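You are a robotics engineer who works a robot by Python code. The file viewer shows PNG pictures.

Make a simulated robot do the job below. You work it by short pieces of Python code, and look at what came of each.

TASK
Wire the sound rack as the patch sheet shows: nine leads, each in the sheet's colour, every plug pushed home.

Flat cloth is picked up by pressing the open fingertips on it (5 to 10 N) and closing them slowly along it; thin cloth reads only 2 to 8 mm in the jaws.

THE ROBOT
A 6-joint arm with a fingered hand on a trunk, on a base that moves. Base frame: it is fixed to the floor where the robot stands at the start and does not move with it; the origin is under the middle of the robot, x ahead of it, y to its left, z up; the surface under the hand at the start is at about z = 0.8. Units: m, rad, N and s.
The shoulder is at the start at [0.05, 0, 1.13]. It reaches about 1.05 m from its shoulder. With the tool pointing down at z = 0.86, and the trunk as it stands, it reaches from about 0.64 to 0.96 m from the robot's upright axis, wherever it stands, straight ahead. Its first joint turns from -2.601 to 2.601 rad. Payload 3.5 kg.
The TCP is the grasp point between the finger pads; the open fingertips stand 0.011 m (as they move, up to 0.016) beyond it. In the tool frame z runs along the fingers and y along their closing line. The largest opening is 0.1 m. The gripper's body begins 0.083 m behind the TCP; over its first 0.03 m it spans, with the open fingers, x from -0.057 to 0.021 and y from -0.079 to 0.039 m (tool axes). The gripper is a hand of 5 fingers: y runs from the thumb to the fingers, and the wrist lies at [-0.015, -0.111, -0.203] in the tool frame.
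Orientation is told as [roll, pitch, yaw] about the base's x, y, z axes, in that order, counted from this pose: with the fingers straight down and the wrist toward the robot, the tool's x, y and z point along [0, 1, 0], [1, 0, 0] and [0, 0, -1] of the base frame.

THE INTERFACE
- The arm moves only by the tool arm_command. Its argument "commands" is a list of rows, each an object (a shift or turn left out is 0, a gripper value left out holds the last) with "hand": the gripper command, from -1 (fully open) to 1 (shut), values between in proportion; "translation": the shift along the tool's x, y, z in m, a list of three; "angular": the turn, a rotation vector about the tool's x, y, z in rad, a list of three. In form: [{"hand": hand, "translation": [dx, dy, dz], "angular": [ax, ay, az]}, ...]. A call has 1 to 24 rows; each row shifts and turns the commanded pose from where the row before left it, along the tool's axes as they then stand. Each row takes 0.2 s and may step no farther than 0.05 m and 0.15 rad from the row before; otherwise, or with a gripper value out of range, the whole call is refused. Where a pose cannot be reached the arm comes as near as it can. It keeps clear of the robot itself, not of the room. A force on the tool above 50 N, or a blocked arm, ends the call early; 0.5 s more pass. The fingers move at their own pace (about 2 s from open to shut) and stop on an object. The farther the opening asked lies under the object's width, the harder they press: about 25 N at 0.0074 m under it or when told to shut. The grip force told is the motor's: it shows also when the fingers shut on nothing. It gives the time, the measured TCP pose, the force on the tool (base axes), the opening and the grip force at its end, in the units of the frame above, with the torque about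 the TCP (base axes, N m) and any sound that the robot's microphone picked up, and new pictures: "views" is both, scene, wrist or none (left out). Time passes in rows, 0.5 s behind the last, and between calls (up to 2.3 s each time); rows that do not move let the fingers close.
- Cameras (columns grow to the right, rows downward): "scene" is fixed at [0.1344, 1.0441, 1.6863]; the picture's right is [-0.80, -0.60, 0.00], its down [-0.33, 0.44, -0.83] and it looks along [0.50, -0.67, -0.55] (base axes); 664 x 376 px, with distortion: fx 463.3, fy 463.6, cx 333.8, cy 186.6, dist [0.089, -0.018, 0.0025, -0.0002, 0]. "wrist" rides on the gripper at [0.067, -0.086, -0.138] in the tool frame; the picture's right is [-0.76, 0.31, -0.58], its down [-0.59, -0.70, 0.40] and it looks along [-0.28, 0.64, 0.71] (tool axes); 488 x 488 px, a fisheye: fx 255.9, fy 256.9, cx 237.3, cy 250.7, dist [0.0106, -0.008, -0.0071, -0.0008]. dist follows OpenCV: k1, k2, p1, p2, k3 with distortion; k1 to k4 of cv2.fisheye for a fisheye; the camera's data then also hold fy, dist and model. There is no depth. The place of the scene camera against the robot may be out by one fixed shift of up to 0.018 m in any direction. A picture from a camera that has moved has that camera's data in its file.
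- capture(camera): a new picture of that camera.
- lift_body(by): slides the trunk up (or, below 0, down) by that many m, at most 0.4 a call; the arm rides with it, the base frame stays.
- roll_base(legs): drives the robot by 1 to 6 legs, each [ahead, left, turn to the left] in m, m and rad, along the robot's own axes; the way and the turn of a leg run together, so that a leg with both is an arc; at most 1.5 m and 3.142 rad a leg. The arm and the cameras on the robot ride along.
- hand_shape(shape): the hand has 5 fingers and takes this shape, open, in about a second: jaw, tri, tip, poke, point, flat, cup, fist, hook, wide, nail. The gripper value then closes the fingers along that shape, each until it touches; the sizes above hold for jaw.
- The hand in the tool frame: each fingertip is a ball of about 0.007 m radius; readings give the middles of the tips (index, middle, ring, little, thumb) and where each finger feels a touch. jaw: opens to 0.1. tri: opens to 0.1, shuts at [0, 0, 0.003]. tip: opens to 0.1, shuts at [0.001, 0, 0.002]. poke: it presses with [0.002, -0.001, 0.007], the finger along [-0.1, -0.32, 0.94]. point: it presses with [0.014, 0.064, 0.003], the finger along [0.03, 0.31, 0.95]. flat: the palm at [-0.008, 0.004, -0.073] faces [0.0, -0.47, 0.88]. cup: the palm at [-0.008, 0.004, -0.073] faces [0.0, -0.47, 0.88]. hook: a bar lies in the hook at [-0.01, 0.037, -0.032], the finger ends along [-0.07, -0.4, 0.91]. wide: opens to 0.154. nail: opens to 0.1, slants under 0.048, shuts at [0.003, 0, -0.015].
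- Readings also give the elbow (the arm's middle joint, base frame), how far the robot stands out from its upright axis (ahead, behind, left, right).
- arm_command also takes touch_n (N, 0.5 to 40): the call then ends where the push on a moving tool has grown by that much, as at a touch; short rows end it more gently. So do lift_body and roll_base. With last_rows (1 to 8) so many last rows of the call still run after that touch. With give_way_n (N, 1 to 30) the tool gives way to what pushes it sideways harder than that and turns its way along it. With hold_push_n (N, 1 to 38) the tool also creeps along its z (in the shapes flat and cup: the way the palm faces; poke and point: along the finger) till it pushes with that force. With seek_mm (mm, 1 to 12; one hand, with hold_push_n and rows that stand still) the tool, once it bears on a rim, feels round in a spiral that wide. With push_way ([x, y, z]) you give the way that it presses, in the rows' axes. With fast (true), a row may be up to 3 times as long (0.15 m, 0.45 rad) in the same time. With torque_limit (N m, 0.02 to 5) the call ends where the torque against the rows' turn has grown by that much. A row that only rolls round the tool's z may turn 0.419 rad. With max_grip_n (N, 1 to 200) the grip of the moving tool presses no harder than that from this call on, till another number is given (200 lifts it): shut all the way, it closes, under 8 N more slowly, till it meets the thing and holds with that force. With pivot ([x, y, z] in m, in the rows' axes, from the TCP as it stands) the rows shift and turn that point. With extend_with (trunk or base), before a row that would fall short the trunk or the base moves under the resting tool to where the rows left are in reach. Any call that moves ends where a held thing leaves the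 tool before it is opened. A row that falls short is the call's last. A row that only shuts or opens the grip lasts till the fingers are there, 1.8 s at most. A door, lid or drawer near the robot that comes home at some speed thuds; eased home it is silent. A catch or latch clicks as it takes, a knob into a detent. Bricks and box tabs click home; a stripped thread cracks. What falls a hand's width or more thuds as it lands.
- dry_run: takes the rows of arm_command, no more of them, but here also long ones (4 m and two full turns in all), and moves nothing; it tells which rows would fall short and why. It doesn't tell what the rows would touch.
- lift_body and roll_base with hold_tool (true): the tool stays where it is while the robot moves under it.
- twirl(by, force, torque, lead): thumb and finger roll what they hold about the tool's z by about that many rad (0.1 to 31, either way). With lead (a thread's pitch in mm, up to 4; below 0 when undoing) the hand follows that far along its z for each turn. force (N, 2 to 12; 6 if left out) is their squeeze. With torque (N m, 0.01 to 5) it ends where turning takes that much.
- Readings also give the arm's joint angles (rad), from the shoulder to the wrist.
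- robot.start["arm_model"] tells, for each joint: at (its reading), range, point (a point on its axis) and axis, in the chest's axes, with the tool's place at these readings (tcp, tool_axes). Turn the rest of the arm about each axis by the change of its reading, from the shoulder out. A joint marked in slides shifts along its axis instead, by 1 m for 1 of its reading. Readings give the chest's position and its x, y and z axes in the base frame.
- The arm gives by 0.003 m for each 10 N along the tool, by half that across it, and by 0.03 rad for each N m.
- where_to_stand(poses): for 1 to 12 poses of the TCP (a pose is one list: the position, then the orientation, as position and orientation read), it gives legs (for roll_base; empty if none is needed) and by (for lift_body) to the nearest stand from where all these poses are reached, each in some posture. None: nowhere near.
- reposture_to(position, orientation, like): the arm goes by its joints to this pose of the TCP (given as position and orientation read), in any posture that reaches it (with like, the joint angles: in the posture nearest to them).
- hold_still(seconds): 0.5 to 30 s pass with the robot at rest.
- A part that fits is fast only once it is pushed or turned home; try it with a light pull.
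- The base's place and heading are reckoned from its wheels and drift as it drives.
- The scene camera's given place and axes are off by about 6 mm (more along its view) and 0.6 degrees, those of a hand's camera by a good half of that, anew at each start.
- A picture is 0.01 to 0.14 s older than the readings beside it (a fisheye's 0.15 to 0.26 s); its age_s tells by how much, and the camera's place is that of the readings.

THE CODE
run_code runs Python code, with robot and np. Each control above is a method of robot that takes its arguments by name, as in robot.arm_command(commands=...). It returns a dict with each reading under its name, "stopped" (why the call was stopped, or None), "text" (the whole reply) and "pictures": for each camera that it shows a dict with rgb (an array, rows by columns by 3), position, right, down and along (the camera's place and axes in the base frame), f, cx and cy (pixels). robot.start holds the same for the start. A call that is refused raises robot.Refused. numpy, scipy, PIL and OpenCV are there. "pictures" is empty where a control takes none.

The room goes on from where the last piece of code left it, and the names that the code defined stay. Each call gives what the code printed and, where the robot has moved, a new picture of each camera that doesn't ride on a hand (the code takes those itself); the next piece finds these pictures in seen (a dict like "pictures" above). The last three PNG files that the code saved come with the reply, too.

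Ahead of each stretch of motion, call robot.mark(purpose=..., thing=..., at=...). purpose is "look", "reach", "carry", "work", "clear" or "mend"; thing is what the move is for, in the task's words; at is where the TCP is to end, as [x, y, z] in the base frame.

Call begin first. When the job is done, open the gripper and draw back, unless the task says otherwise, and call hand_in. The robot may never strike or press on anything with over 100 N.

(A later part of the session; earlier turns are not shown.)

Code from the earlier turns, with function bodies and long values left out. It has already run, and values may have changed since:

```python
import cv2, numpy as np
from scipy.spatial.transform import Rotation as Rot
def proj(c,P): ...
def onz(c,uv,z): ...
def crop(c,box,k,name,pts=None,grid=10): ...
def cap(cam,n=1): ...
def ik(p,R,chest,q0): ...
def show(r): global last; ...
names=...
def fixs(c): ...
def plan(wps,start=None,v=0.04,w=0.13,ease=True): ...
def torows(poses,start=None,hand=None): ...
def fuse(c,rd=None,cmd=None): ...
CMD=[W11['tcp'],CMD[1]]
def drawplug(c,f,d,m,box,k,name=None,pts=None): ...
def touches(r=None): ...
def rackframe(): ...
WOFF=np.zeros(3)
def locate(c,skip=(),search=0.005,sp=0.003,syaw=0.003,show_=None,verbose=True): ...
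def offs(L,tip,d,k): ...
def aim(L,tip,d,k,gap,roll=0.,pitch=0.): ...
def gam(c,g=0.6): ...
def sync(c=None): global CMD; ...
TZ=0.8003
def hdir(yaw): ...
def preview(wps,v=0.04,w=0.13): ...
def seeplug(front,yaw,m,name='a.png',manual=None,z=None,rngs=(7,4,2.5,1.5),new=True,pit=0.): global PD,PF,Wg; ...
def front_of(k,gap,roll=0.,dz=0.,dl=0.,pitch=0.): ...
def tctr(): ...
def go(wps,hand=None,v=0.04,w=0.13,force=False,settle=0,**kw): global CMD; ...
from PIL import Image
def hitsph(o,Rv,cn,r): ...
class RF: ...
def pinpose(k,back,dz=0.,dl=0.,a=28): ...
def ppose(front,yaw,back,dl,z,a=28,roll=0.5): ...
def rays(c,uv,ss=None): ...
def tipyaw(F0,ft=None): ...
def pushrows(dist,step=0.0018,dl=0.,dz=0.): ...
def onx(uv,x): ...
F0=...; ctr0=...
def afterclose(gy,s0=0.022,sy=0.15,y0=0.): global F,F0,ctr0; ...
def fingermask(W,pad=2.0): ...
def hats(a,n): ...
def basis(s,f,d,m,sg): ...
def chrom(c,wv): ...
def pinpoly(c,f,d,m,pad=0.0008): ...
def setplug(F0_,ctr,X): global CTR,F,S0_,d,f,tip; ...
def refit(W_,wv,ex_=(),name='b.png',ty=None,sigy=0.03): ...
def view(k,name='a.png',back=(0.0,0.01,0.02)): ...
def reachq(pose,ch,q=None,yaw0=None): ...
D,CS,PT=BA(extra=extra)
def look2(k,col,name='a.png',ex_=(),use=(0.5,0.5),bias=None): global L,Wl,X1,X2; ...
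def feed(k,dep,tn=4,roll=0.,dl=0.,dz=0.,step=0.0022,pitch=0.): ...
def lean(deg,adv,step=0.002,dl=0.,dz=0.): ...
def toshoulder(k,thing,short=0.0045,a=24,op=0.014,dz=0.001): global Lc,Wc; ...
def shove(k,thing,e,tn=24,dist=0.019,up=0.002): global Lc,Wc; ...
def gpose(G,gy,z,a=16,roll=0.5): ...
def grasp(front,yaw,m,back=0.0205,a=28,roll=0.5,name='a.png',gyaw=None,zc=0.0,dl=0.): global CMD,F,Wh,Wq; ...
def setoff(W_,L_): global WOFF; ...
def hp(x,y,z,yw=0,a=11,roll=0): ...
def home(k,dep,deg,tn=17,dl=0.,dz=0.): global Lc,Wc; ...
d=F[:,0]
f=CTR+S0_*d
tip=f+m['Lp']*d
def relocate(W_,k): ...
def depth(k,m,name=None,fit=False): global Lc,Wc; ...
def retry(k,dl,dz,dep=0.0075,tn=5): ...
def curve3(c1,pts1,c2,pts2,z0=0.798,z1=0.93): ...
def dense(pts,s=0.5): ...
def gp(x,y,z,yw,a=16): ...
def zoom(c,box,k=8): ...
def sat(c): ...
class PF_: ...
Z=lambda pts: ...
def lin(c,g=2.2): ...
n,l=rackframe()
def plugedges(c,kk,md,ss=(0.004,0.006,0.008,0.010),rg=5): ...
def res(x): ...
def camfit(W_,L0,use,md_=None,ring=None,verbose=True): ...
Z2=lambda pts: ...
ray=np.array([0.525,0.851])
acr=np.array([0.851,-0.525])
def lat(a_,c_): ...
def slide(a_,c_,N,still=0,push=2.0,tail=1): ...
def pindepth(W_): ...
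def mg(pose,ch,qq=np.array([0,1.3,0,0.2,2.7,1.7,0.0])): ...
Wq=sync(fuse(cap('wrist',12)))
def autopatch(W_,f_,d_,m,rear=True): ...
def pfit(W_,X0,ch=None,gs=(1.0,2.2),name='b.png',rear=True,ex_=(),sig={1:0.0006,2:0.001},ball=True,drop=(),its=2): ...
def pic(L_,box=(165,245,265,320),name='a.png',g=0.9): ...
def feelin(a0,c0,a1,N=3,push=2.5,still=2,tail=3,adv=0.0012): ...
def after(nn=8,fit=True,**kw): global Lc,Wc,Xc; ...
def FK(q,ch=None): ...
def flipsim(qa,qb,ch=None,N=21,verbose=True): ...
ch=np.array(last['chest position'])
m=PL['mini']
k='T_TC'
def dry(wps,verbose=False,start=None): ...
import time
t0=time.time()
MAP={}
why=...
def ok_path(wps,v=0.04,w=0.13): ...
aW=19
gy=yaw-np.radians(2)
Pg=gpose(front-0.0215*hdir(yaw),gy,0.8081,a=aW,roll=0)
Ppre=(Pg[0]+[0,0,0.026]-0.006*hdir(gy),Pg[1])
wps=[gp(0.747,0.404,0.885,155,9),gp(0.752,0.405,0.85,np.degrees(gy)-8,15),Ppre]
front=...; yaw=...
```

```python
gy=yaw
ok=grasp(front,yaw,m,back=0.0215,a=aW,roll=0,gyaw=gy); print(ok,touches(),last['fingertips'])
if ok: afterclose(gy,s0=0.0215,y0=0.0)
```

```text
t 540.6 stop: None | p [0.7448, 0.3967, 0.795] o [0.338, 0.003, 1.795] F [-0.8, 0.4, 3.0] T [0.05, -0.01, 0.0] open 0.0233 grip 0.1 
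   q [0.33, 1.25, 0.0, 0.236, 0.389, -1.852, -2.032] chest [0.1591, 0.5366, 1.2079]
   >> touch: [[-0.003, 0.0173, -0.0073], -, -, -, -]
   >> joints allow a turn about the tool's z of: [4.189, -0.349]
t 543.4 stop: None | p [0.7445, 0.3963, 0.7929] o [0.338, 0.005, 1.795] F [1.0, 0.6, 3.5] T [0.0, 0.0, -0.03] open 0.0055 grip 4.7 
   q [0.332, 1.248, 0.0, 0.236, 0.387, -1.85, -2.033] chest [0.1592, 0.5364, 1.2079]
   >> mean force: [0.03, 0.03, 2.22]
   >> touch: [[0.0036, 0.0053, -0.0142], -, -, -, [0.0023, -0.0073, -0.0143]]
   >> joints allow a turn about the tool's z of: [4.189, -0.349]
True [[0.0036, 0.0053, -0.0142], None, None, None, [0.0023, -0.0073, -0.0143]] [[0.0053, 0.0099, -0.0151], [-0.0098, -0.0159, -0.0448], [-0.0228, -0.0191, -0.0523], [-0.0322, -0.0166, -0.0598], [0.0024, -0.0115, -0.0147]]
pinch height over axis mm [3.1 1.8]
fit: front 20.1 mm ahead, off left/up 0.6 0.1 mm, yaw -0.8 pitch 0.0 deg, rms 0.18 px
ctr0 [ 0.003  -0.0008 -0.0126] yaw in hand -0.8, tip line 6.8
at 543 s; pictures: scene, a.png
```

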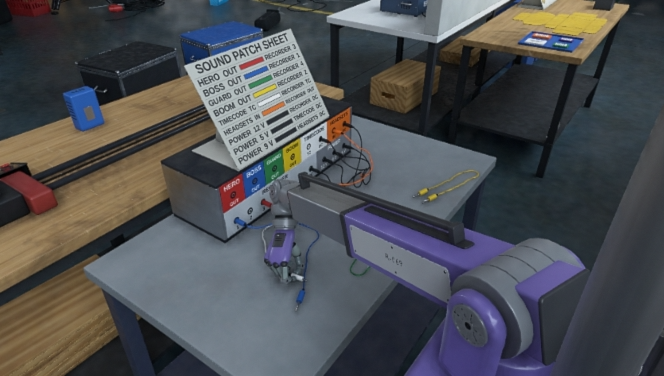

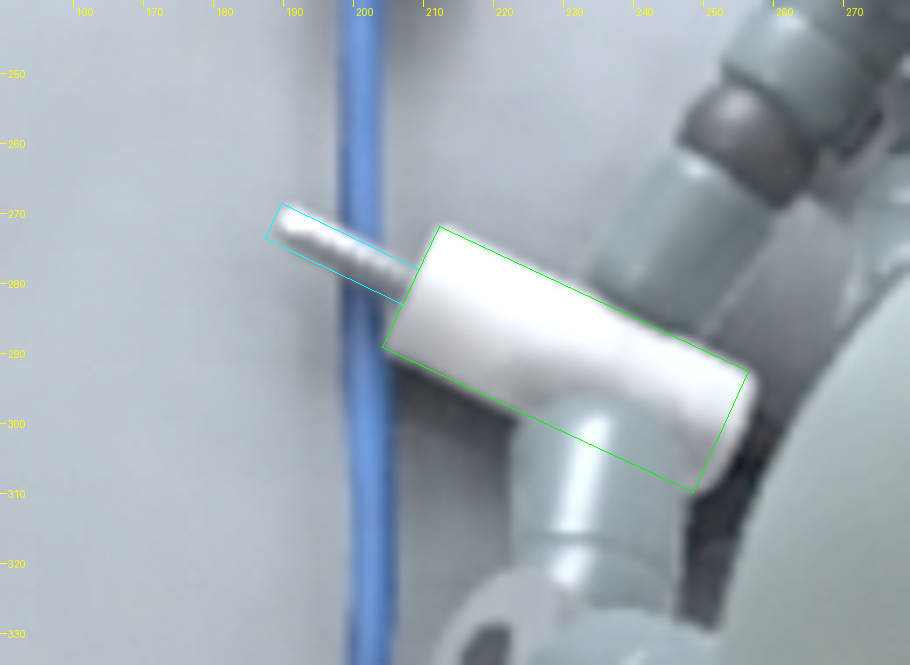

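```python
Xq=np.array([S0_,0.0005,0,np.arctan2(*(F0.T@d)[[1,0]]),0]); Wq0=Wq
wps=[hp(0.75,0.402,0.835,190,16),hp(0.775,0.37,0.90,160,7),hp(0.80,0.32,0.95,110,12),hp(0.82,0.25,0.96,50,18),hp(0.88,0.11,0.955,8,19),front_of(k,0.035,dz=0.003),front_of(k,0.012)]
preview(wps)
if ok_path(wps):
    robot.mark(purpose='carry',thing='second plug of the white lead to TIMECODE TC',at=[float(x) for x in wps[-1][0]])
    go(wps,hand=1.0,max_grip_n=10,settle=2,v=0.035,w=0.14)
    Wl=fuse(cap('wrist',20),cmd=CMD[0]); L=locate(Wl); offs(L,tip,d,k)
    drawplug(gam(L,0.8),L['tcp']+L['R']@f,L['R']@d,m,(110,180,300,370),5,'a.png',proj(L,[PT[x] for x in names])); print(last['fingertips'])
```

```text
rows 30 margins [1.9986 0.6069 0.0265 2.1784 0.1677 0.9808] jump 0.19 q [ 0.5485  1.4486  0.      0.3051 -0.4826 -0.8768  1.3034] {'wrist': 0.115, 'base': 0.083, 'cam': 0.049, 'fore': 0.161, 'palm': 0.048, 'kn': 0.072}
t 547.4 stop: None | p [0.8121, 0.2755, 0.9425] o [0.268, -0.024, -0.226] F [1.0, -0.1, 0.6] T [-0.03, 0.04, -0.02] open 0.0052 grip 4.8 
   q [0.552, 1.436, 0.0, 0.087, 0.538, -0.913, -0.469] chest [0.1591, 0.5361, 1.2078]
   >> touch: [[0.004, 0.0046, -0.0136], -, -, -, [0.0033, -0.006, -0.0134]]
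   >> joints allow a turn about the tool's z of: [2.618, -2.094]
t 550.7 stop: None | p [0.9589, 0.0219, 0.9255] o [0.34, -0.004, -1.532] F [0.5, -0.4, 0.1] T [0.0, 0.0, 0.03] open 0.0049 grip 4.8 
   q [0.536, 1.449, 0.0, 0.304, -0.483, -0.869, 1.306] chest [0.1592, 0.5355, 1.2069]
   >> mean force: [0.37, 0.09, -0.14]
   >> touch: [[0.0045, 0.0064, -0.0114], -, -, -, [0.0026, -0.0064, -0.0111]]
   >> joints allow a turn about the tool's z of: [0.349, -1.745]
locate ['BOOM', 'T_TC'] shift mm [ 0.9 -0.5 -0.6] rot deg [ 0.01 -0.   -0.11] max res px 0.07
pin vs T_TC: gap 10.6 left -1.0 up -1.0 mm; axis yaw 0.1 pitch 0.2 deg
[[0.0039, 0.0106, -0.0149], [-0.0084, -0.0164, -0.0462], [-0.0233, -0.0195, -0.0541], [-0.0313, -0.0176, -0.061], [0.0024, -0.0115, -0.0147]]
at 551 s; pictures: scene, a.png
```

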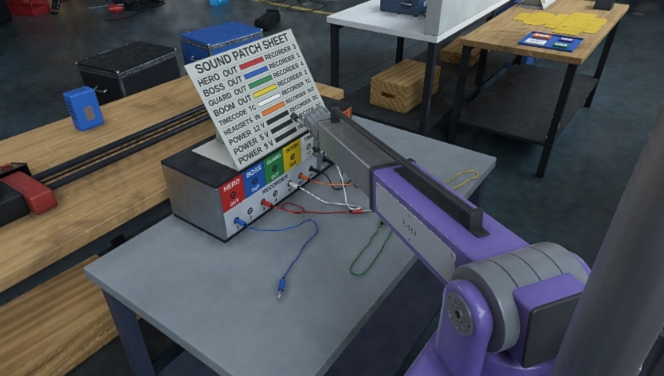

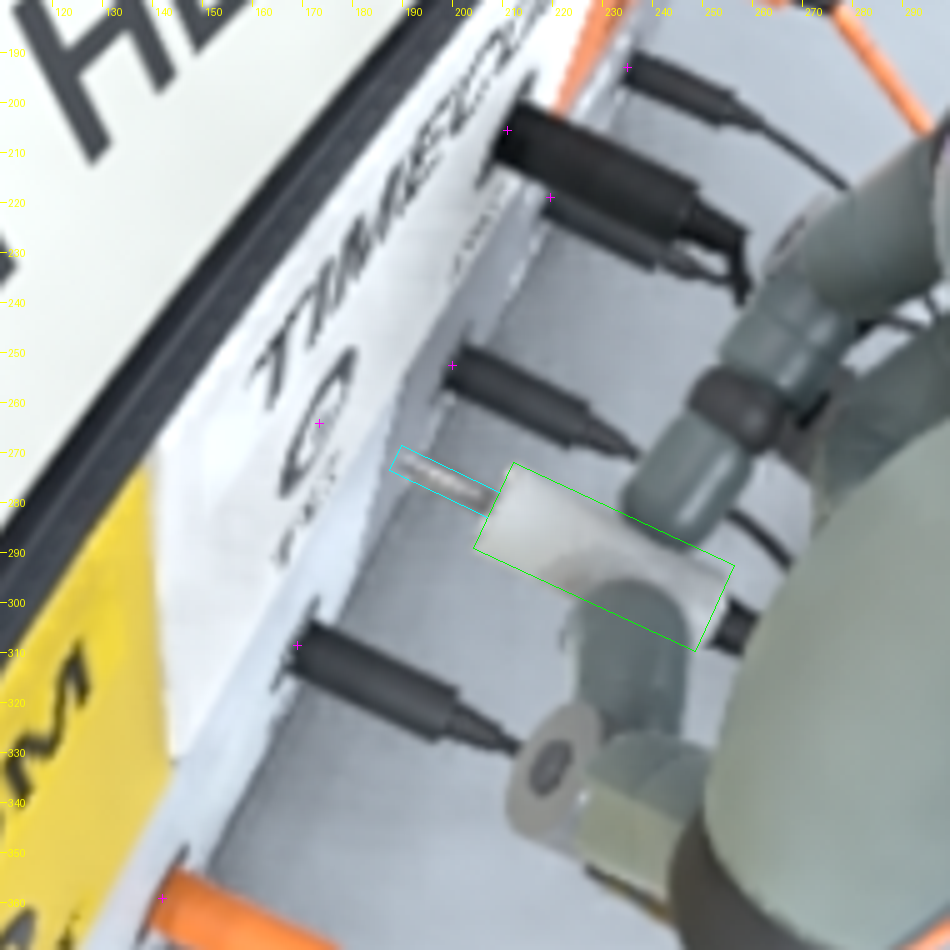

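```python
print('table'); Xt=pfit(Wq0,Xq,name=None,gs=(2.2,),sig={1:0.0006,2:0.0003},drop=(0,1))[0]
print('now'); XS=pfit(Wl,Xq+[0.0005,0,-0.0005,0.0,0])
Xn=XS[1]+[0,0.0001,0.0001,0.006,0.008]; setplug(F0,ctr0,Xn); offs(L,tip,d,k); pic(L)
```

```text
table
s 20.2 left 0.8 up -0.0 yaw 0.9±0.4 pitch 3.7±0.7 r 6.10 L 31.50 sg 0.80 sh 0.30 Lp 14.00 rp 1.75 rms 5.97
    g 2.2 tip left 1.3 up 2.2
now
s 20.1 left 0.5 up -1.0 yaw 1.1±0.5 pitch 4.7±1.0 r 6.10 L 31.50 sg 0.79 sh 0.30 Lp 14.00 rp 1.75 rms 3.09
    g 1.0 tip left 1.2 up 1.8
s 20.2 left 0.1 up -2.1 yaw 0.1±0.6 pitch 3.9±0.8 r 6.10 L 31.50 sg 0.84 sh 0.30 Lp 14.00 rp 1.75 rms 4.16
    g 2.2 tip left 0.1 up 0.3
pin vs T_TC: gap 10.7 left -0.6 up -0.5 mm; axis yaw 1.4 pitch 4.5 deg
at 551 s; pictures: b.png, a.png
```

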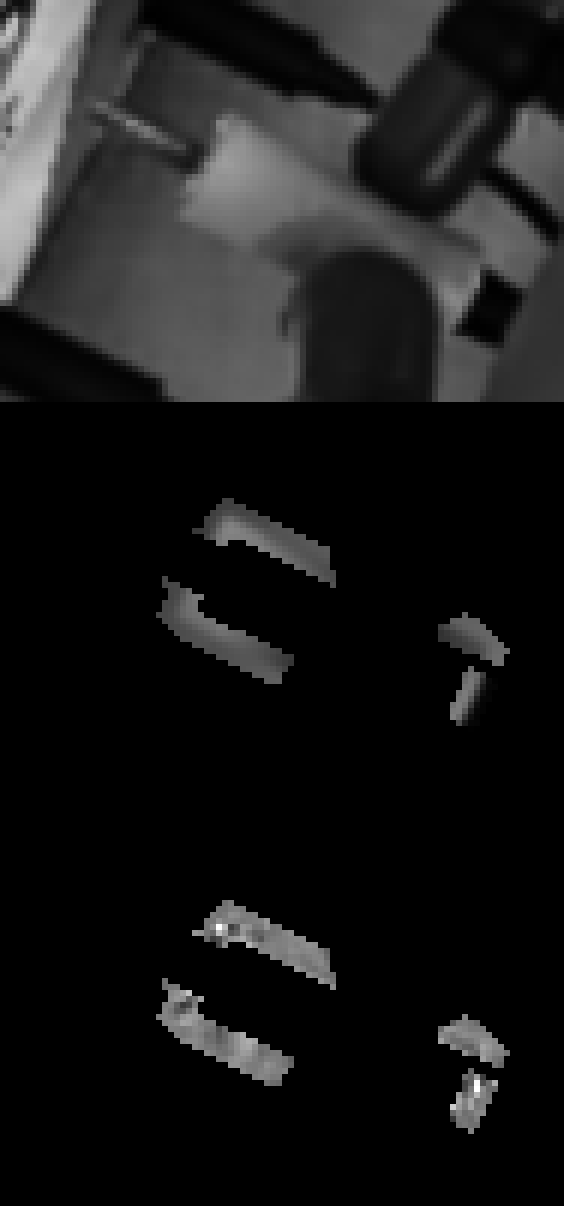

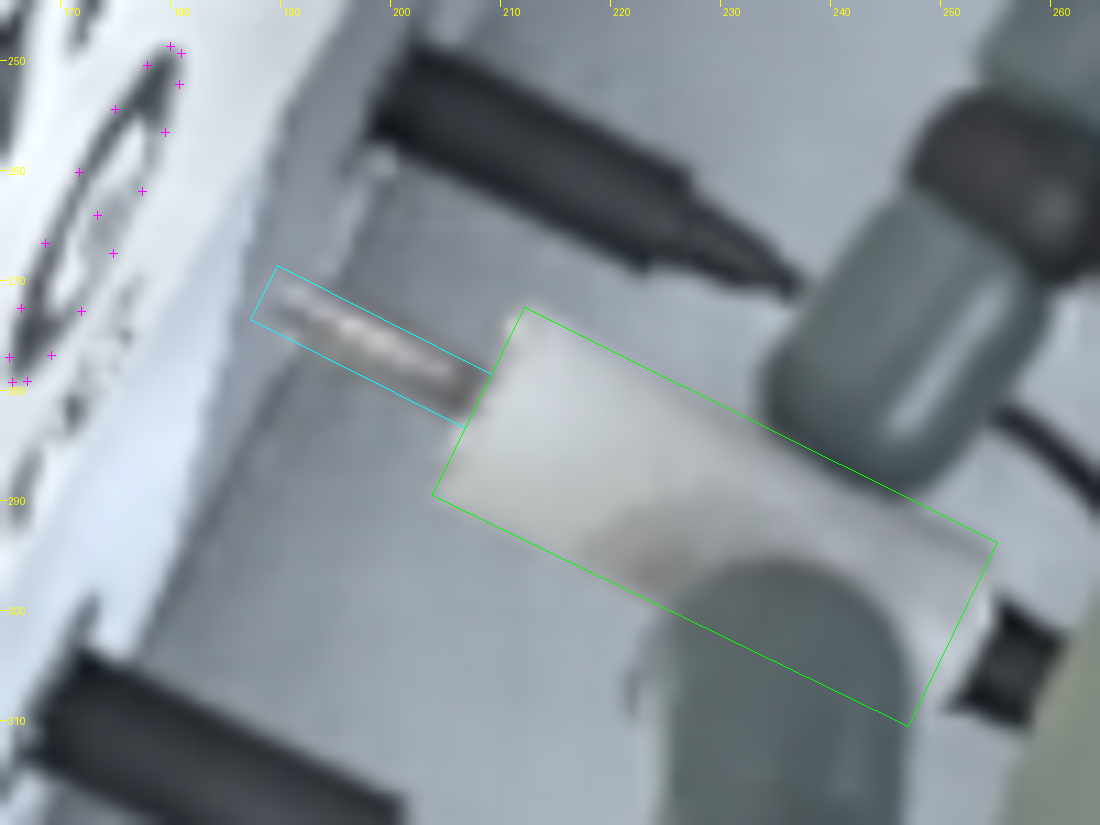

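```python
Xn=np.array([0.0202,0.0003,-0.0018,np.radians(-0.5),np.radians(2.8)]); setplug(F0,ctr0,Xn)
robot.mark(purpose='work',thing='second plug of the white lead into TIMECODE TC',at=[float(x) for x in front_of(k,-0.014)[0]])
a1=aim(L,tip,d,k,0.0025,pitch=np.radians(2.0)); a1=(a1[0]+lat(0.0012,0),a1[1]); preview([a1],v=0.004,w=0.04)
go([a1],v=0.004,w=0.04,settle=2)
Wl=fuse(cap('wrist',20),cmd=CMD[0]); L=locate(Wl)
XS=pfit(Wl,Xn,gs=(2.2,),name=None); e=offs(L,tip,d,k); pic(L)
print('along %.1f across %.1f'%(np.array([e@l,e[2]])@ray*1e3,np.array([e@l,e[2]])@acr*1e3))
```

```text
rows 4 margins [2.0198 0.7877 0.0188 2.3708 1.1004 1.6905] jump 0.01 q [ 0.5373  1.4566  0.      0.3128 -0.4916 -0.9067  1.3114] {'wrist': 0.107, 'base': 0.076, 'cam': 0.041, 'fore': 0.153, 'palm': 0.039, 'kn': 0.064}
t 552.0 stop: None | p [0.9672, 0.0246, 0.9284] o [0.328, 0.0, -1.541] F [0.7, -0.2, -0.1] T [0.0, -0.04, -0.02] open 0.005 grip 3.9 
   q [0.524, 1.456, 0.0, 0.311, -0.494, -0.895, 1.316] chest [0.1593, 0.5355, 1.2069]
   >> mean force: [-0.32, 0.0, -0.63]
   >> touch: [[0.0046, 0.0064, -0.0125], -, -, -, [0.0024, -0.0056, -0.0108]]
   >> joints allow a turn about the tool's z of: [0.175, -1.571]
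locate ['BOOM'] shift mm [ 0.4 -0.6  0. ] rot deg [-0. -0. -0.] max res px 0.0
s 20.7 left 0.5 up -1.7 yaw 2.7±0.9 pitch 7.3±1.3 r 6.10 L 31.50 sg 0.71 sh 0.30 Lp 14.00 rp 1.75 rms 3.63
    g 2.2 tip left 2.1 up 2.7
pin vs T_TC: gap 2.2 left 1.3 up 1.8 mm; axis yaw 0.0 pitch 2.2 deg
along 2.2 across 0.1
at 552 s; pictures: scene, a.png
```

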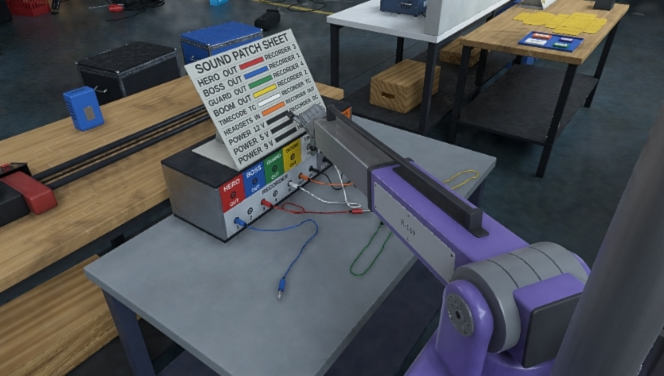

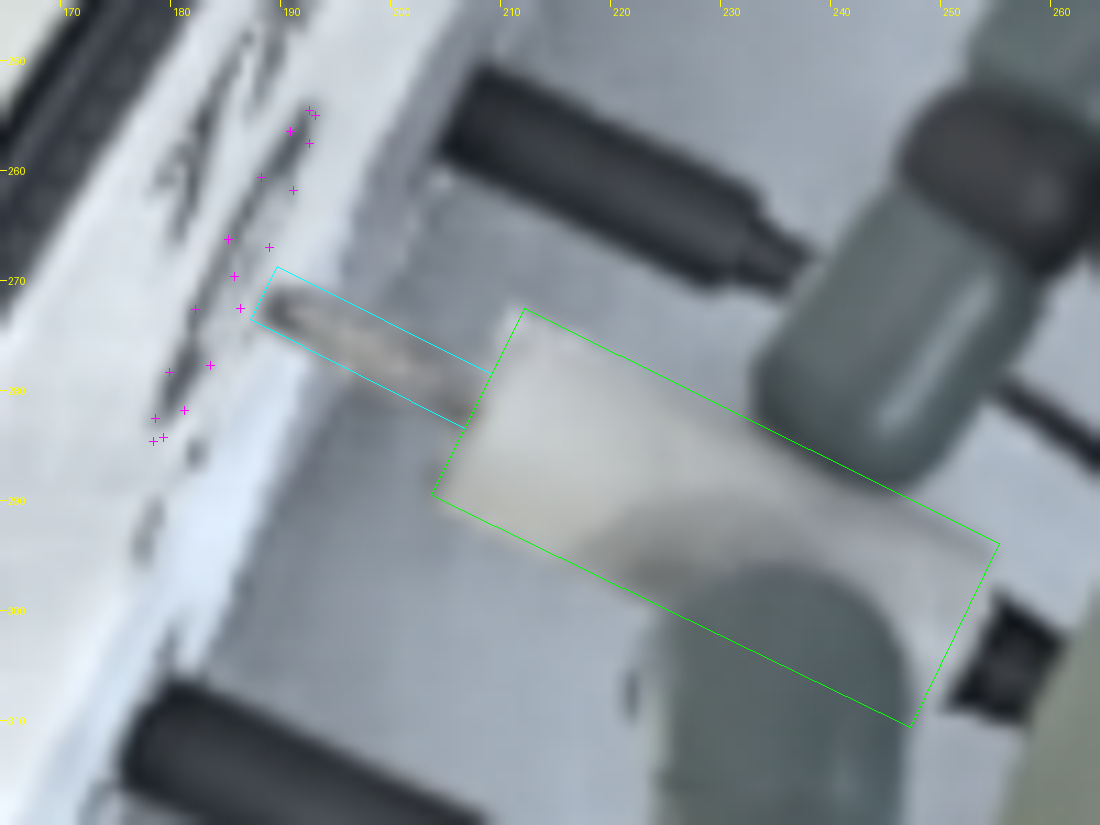

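```python
feelin(-0.0005,-0.0005,-0.0022,N=4,still=2,tail=3)
dep=after()
```

```text
t 554.8 stop: None | p [0.9725, 0.0221, 0.9253] o [0.328, 0.0, -1.541] F [-3.1, 0.6, -0.4] T [-0.02, -0.06, 0.01] open 0.0034 grip 5.4 
   q [0.524, 1.452, 0.0, 0.316, -0.496, -0.894, 1.319] chest [0.1591, 0.5355, 1.2069]
   >> mean force: [-2.06, -0.06, -0.58]
   >> touch: [[0.0004, 0.0059, -0.009], -, -, -, [0.0003, -0.0063, -0.0081]]
   >> joints allow a turn about the tool's z of: [0.175, -1.571]
s 19.8 left 1.3 up -2.1 yaw -5.7±1.1 pitch -1.9±1.5 r 6.10 L 31.50 sg 0.81 sh 0.30 Lp 14.00 rp 1.75 rms 4.33
    g 2.2 tip left -2.0 up -3.2
pin vs T_TC: gap -1.5 left -2.3 up -3.9 mm; axis yaw -5.2 pitch -2.4 deg
at 555 s; pictures: scene, a.png
```

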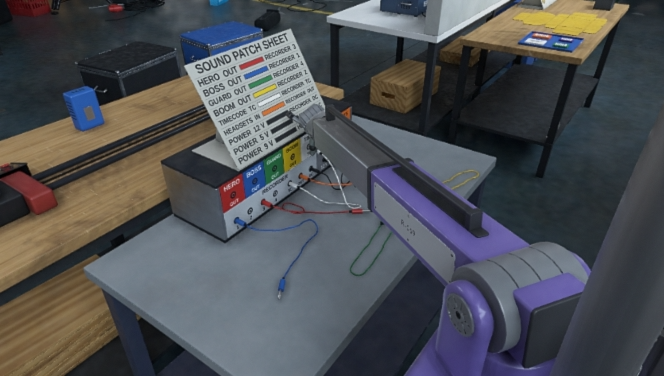

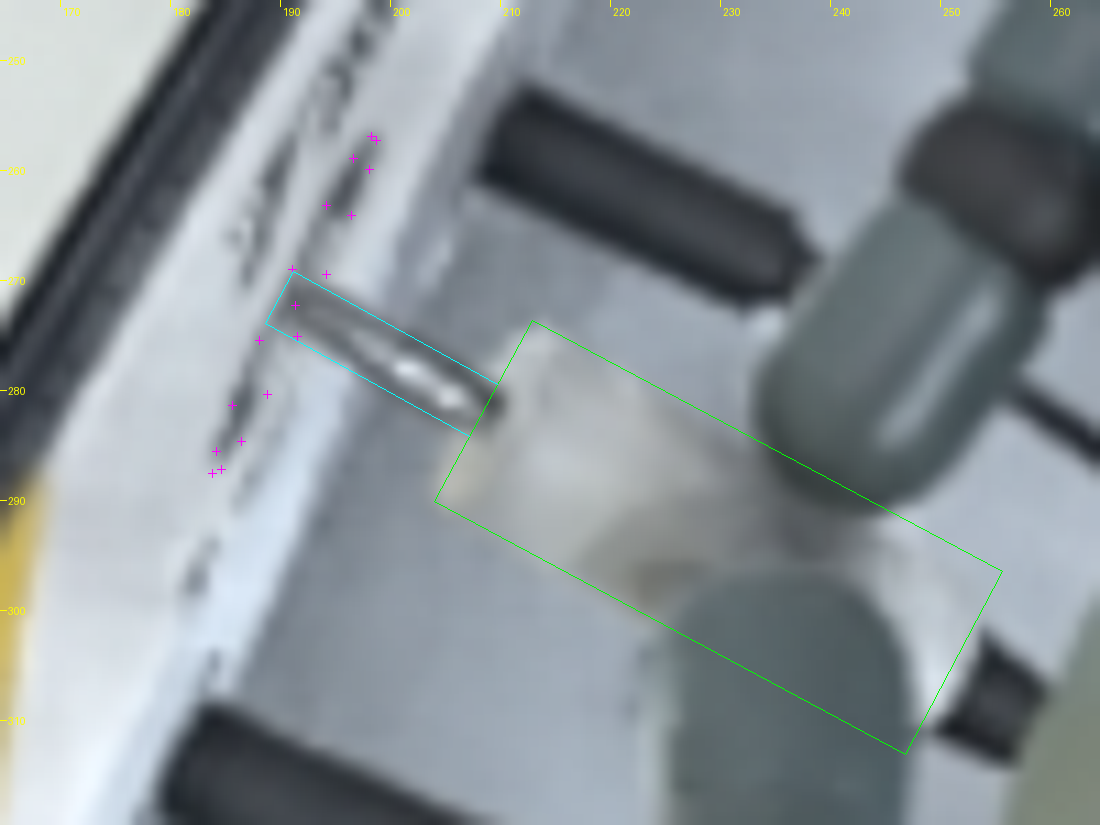

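```python
W2=fuse(cap('wrist',30),cmd=CMD[0]); L2=locate(W2)
useT=[('T_DC',0,'dc'),('T_DC',1,'dc'),('P12',0,'dc'),('P12',1,'dc'),('R_DC',0,'dc'),('R_DC',1,'dc'),('R_OUT',0,'mini'),('R_OUT',1,'mini')]
def stretch(c,lo,hi): return {'rgb':(c['rgb']-lo)/(hi-lo)*255}
print(W2['rgb'][285,215],W2['rgb'][300,205])
Image.fromarray(zoom(stretch(W2,30,170),(180,258,268,322),13)).save('a.png')
for st_ in ((0.06,0.22),(0.03,0.15)):
    XS=pfit(W2,[0.0195,0.0,-0.004,*st_],gs=(1.0,2.2),name='b.png',sig={1:0.0007,2:0.0015})
print(last['fingertips'])
```

```text
locate ['BOOM'] shift mm [-0.1  0.4 -0. ] rot deg [0. 0. 0.] max res px 0.0
[114.3333 118.6333 121.7667] [ 87.9333  94.8333 102.2333]
s 19.9 left 0.3 up -4.6 yaw 2.5±1.2 pitch 14.2±1.5 r 6.10 L 31.50 sg 0.71 sh 0.30 Lp 14.00 rp 1.75 rms 2.79
    g 1.0 tip left 1.8 up 3.7
s 19.9 left -0.2 up -5.8 yaw 2.3±1.5 pitch 15.0±2.1 r 6.10 L 31.50 sg 0.66 sh 0.30 Lp 14.00 rp 1.75 rms 4.20
    g 2.2 tip left 1.2 up 3.1
s 19.9 left 0.5 up -4.8 yaw 2.5±0.9 pitch 15.7±1.5 r 6.10 L 31.50 sg 0.69 sh 0.30 Lp 14.00 rp 1.75 rms 2.81
    g 1.0 tip left 1.9 up 4.5
s 19.9 left -0.1 up -5.6 yaw 0.7±1.3 pitch 12.2±1.9 r 6.10 L 31.50 sg 0.66 sh 0.30 Lp 14.00 rp 1.75 rms 4.13
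    g 2.2 tip left 0.3 up 1.7
[[0.0034, 0.0092, -0.0146], [-0.008, -0.0152, -0.0474], [-0.0239, -0.0187, -0.0534], [-0.0324, -0.0175, -0.0615], [0.003, -0.0113, -0.0153]]
at 555 s; pictures: a.png, b.png
```

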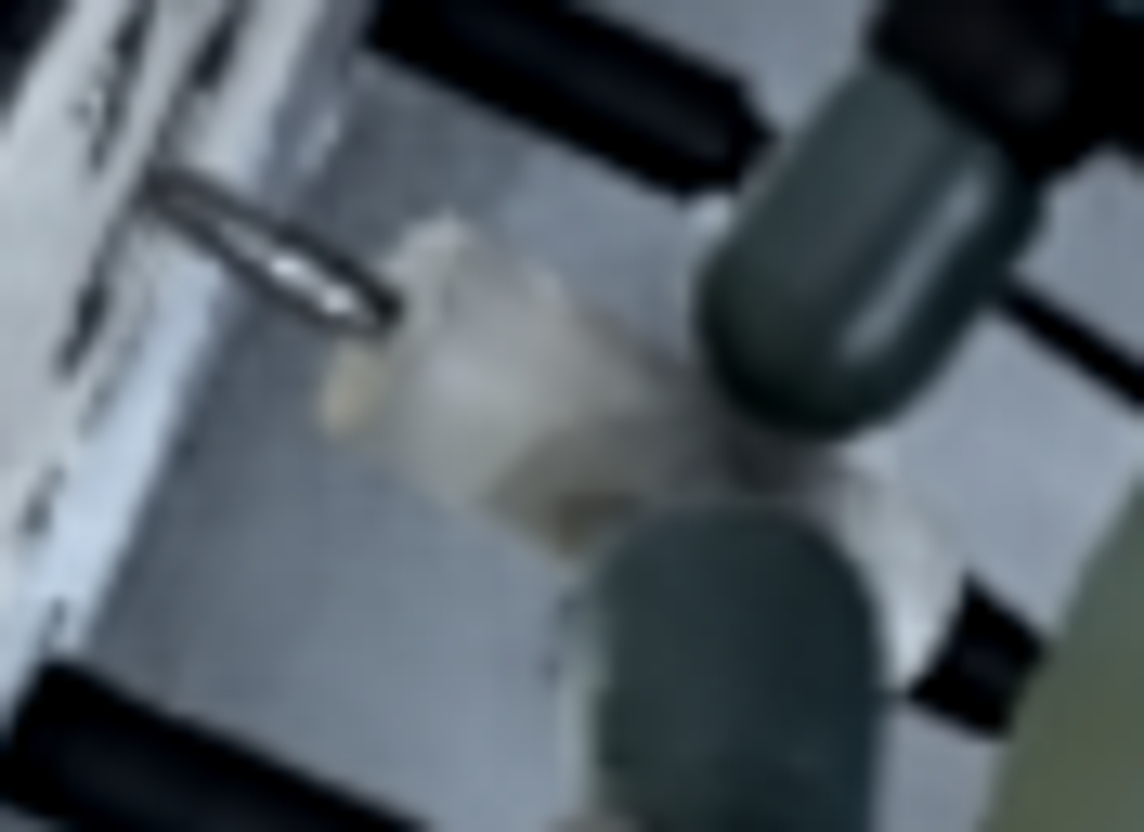

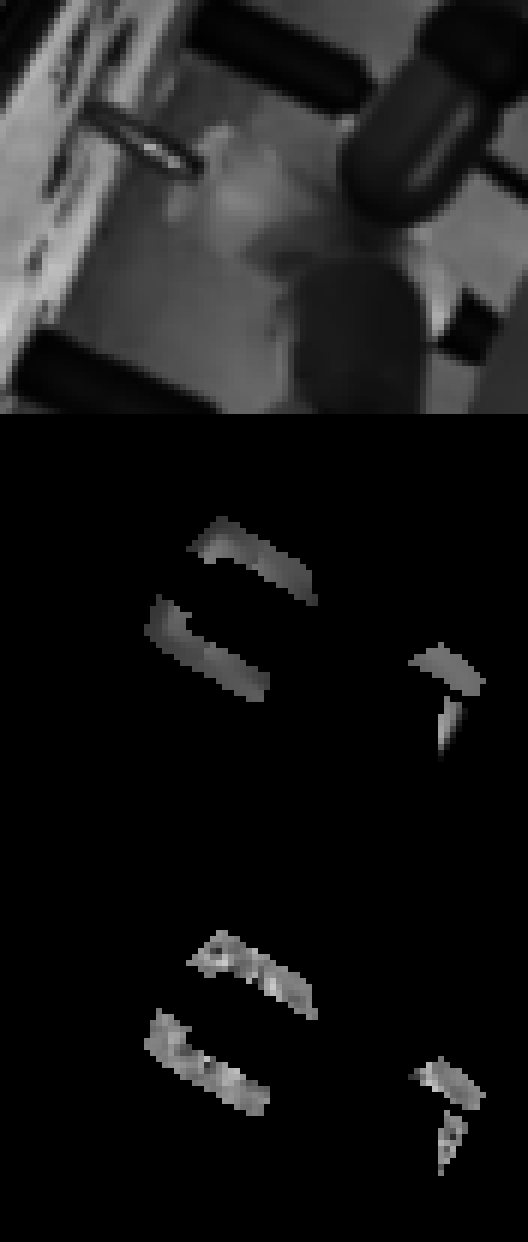

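```python
Xn=np.array([0.0199,0.0004,-0.0046,np.radians(2.8),np.radians(15.0)]); setplug(F0,ctr0,Xn)
L=camfit(W2,L2,useT); Wl=W2; e=offs(L,tip,d,k); pic(L,name='b.png')
a1=aim(L,tip,d,k,0.0028,pitch=np.radians(9.0)); a1=(a1[0]+[0,0,-0.0002],a1[1])
wps=[(CMD[0]-0.0028*n,CMD[1]),a1]; preview(wps,v=0.003,w=0.04)
robot.mark(purpose='mend',thing='second plug of the white lead: line it up with TIMECODE TC',at=[float(x) for x in a1[0]])
go(wps,v=0.003,w=0.04,settle=2)
Wl=fuse(cap('wrist',30),cmd=CMD[0]); L=camfit(Wl,locate(Wl),useT)
XS=pfit(Wl,Xn,gs=(1.0,2.2),name=None,sig={1:0.0007,2:0.0015}); e=offs(L,tip,d,k); pic(L)
print('along %.1f across %.1f'%(np.array([e@l,e[2]])@ray*1e3,np.array([e@l,e[2]])@acr*1e3))
```

```text
camfit left 0.4 up 1.7 mm roll 1.1 mrad [-3.14 -0.28  1.12  0.25  1.18  0.65 -4.45 -3.91]
pin vs T_TC: gap -0.6 left 2.2 up 5.2 mm; axis yaw 3.3 pitch 14.4 deg
rows 5 margins [ 2.0285  0.789  -0.0015  2.3207  0.9924  1.6616] jump 0.04 q [ 0.5215  1.461   0.      0.3331 -0.5416 -1.0147  1.3404] {'wrist': 0.087, 'base': 0.061, 'cam': 0.02, 'fore': 0.133, 'palm': 0.029, 'kn': 0.06}
LIMIT [ 2.0285  0.789  -0.0015  2.3207  0.9924  1.6616] 0.04102846071480526 [ 0.5215  1.461   0.      0.3331 -0.5416 -1.0147  1.3404]
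Traceback (most recent call last):
  File "code256", line 6, in <module>
    go(wps,v=0.003,w=0.04,settle=2)
    ~~^^^^^^^^^^^^^^^^^^^^^^^^^^^^^
  File "code80", line 5, in go
    if mm.min()<0 and not force: print('LIMIT',mm,jump,q); raise RuntimeError('joint limit')
                                                           ^^^^^^^^^^^^^^^^^^^^^^^^^^^^^^^^^
RuntimeError: joint limit
at 555 s; pictures: b.png
```

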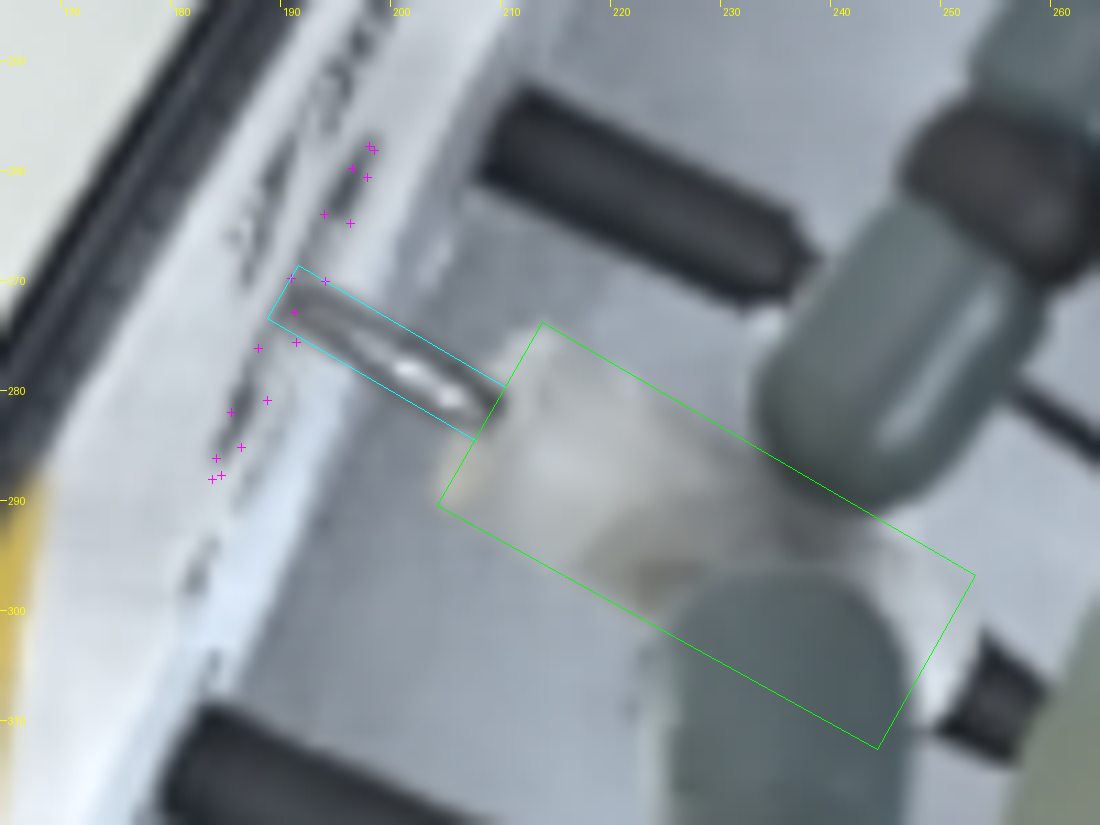

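```python
useT=[('T_DC',1,'dc'),('P12',0,'dc'),('P12',1,'dc'),('R_DC',0,'dc'),('R_DC',1,'dc')]
L=camfit(W2,L2,useT); Wl=W2; e=offs(L,tip,d,k); offs(L2,tip,d,k)
L=L2
def aimR(L,k,gap,Rt,o=np.zeros(3)):
    n,l=rackframe(); pt=PT[k]-gap*n-Rt@tip+o; Rz=Rot.from_euler('z',-WOFF[2]).as_matrix()
    return CMD[0]+Rz@(pt-L['tcp']), CMD[1]@L['R'].T@Rt
Rt=Rot.from_rotvec(l*np.radians(3.8)).as_matrix()@L['R']
a1=aimR(L,k,0.0028,Rt,lat(0.0003,0)); a2=aimR(L,k,-0.005,Rt); print(np.degrees(np.arcsin((Rt@d)[2])))
wps=[(CMD[0]-0.0028*n,CMD[1]),a1]; preview(wps+[a2],v=0.003,w=0.04)
```

```text
camfit left 0.4 up -0.1 mm roll -0.8 mrad [-0.05 -0.07  0.05  0.15  0.1 ]
pin vs T_TC: gap -0.6 left 2.0 up 3.5 mm; axis yaw 3.3 pitch 14.4 deg
pin vs T_TC: gap -0.6 left 1.7 up 3.5 mm; axis yaw 3.3 pitch 14.4 deg
10.637932821441256
rows 7 margins [ 2.0285  0.789  -0.0005  2.3485  1.0506  1.6853] jump 0.03 q [ 0.5276  1.4588  0.      0.3321 -0.5138 -0.9565  1.2935] {'wrist': 0.089, 'base': 0.06, 'cam': 0.022, 'fore': 0.135, 'palm': 0.024, 'kn': 0.052}
at 555 s; pictures: none, as the robot has not moved
```

```python
robot.mark(purpose='mend',thing='second plug of the white lead: line it up with TIMECODE TC',at=[float(x) for x in a1[0]])
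go(wps,v=0.003,w=0.04,settle=2)
Wl=fuse(cap('wrist',30),cmd=CMD[0]); L=camfit(Wl,locate(Wl),useT)
XS=pfit(Wl,Xn,gs=(1.0,2.2),name=None,sig={1:0.0007,2:0.0015}); e=offs(L,tip,d,k); pic(L)
print('along %.1f across %.1f'%(np.array([e@l,e[2]])@ray*1e3,np.array([e@l,e[2]])@acr*1e3))
```

```text
t 555.6 stop: stopped in row 2: the held thing left the tool; the commanded pose is now the measured one | p [0.973, 0.0219, 0.9248] o [0.328, 0.0, -1.541] F [0.8, -0.8, 0.3] T [0.0, 0.0, -0.04] open 0.0 grip 6.7 
   q [0.524, 1.452, 0.0, 0.318, -0.496, -0.895, 1.319] chest [0.1593, 0.5355, 1.2069]
   >> joints allow a turn about the tool's z of: [0.175, -1.571]
   >> stopped in row 2: the held thing left the tool; the commanded pose is now the measured one
   off by [0.0049 0.0019 0.0001]
no sockets
camfit left 0.3 up -0.2 mm roll 1.1 mrad [ 0.04  0.   -0.11  0.08  0.13]
s 19.0 left 0.8 up -5.6 yaw -19.5±17.8 pitch 13.3±35.7 r 6.10 L 31.50 sg 1.30 sh 0.30 Lp 14.00 rp 1.75 rms 13.06
    g 1.0 tip left -10.4 up 2.0
s 22.2 left 0.3 up -4.3 yaw -34.0±37.4 pitch -9.4±73.8 r 6.10 L 31.50 sg 1.42 sh 0.30 Lp 14.00 rp 1.75 rms 24.72
    g 2.2 tip left -21.1 up -10.2
pin vs T_TC: gap -1.5 left 1.6 up 2.6 mm; axis yaw 3.3 pitch 14.4 deg
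along 3.0 across 0.0
at 556 s; pictures: scene, a.png
```

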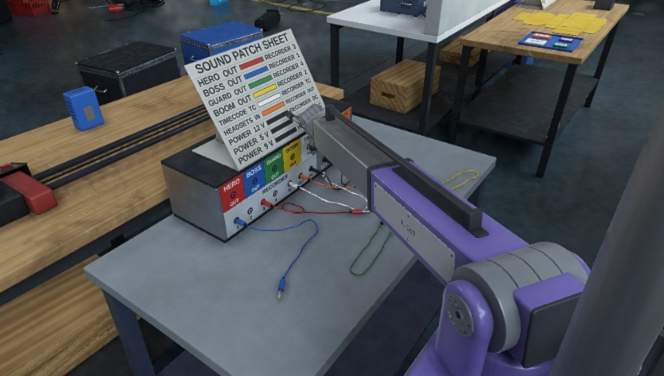

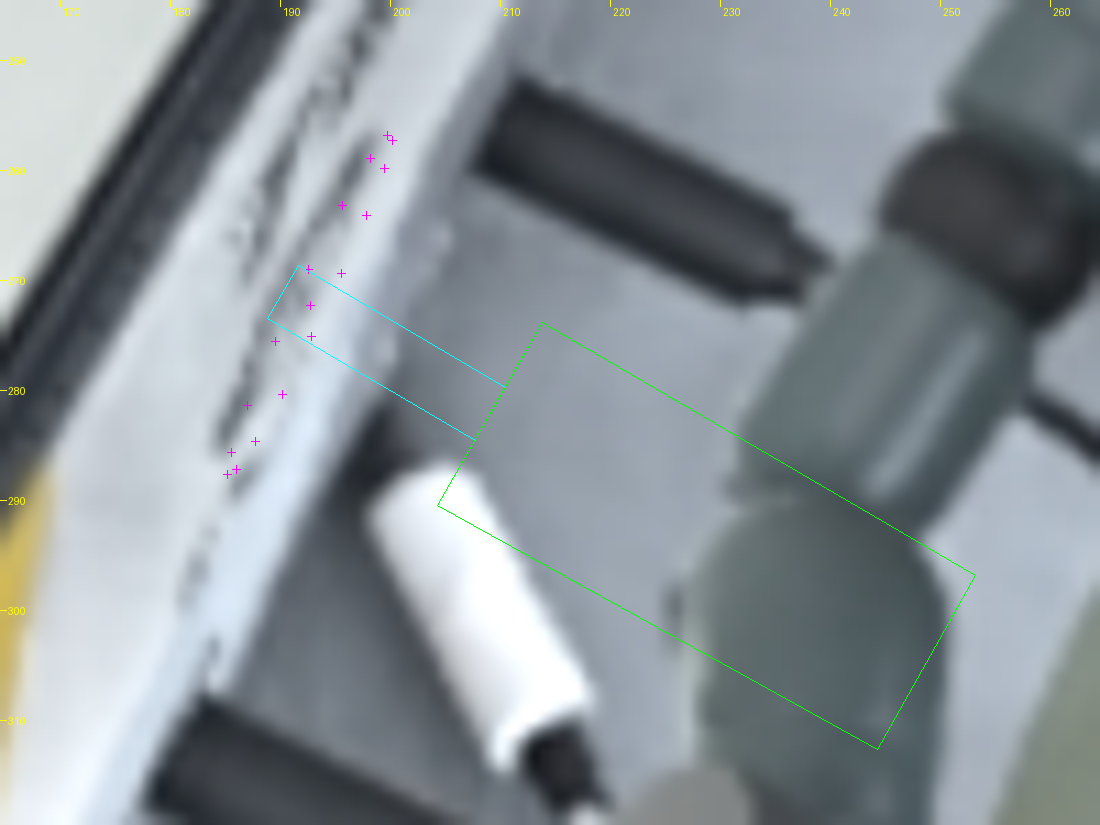

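```python
Wd=fuse(cap('wrist',8),cmd=CMD[0]); Ld=camfit(Wd,locate(Wd),useT)
Image.fromarray(np.clip(gam(Wd,0.7)['rgb'],0,255).astype(np.uint8)).resize((976,976),Image.LANCZOS).save('a.png')
print(onz(Ld,(202,289),TZ+0.0061),onz(Ld,(214,311.5),TZ+0.0061))
S1=fixs(cap('scene',20)); crop(gam(S1,0.8),(270,140,400,230),9,'b.png')
```

```text
no sockets
camfit left 0.3 up -0.2 mm roll 1.1 mrad [ 0.04  0.01 -0.11  0.07  0.12]
[[ 1.0011 -0.034   0.8064]] [[ 0.9765 -0.0144  0.8064]]
at 556 s; pictures: a.png, b.png
```

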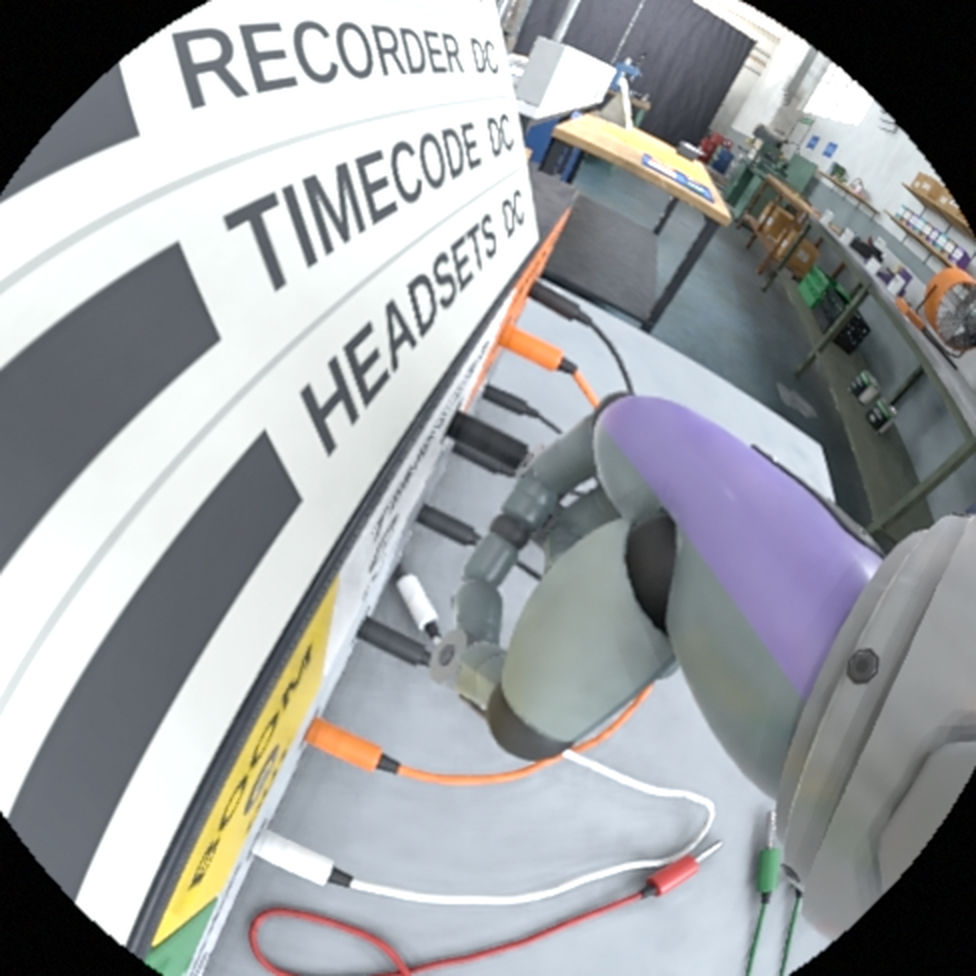

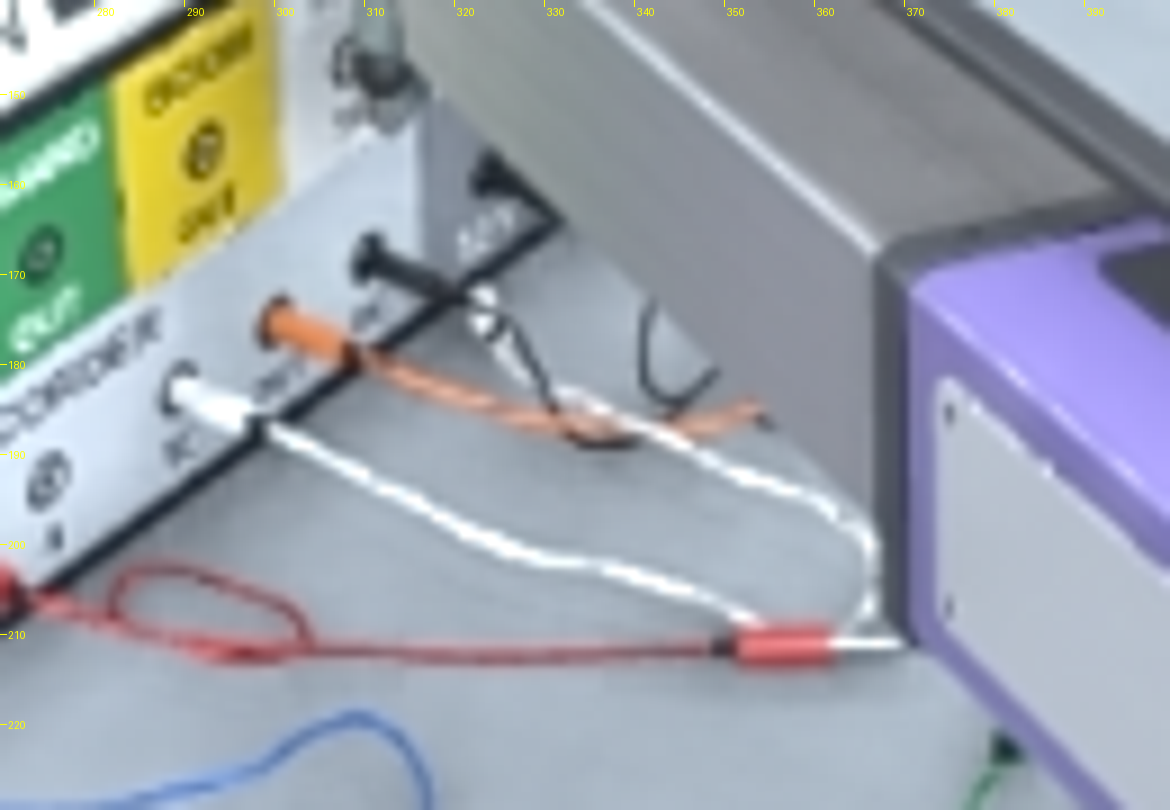

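```python
crop(gam(Wd,0.7),(250,330,380,460),8,'a.png')
crop(gam(S1,0.9),(315,168,375,218),18,'b.png')
```

```text
at 556 s; pictures: a.png, b.png
```

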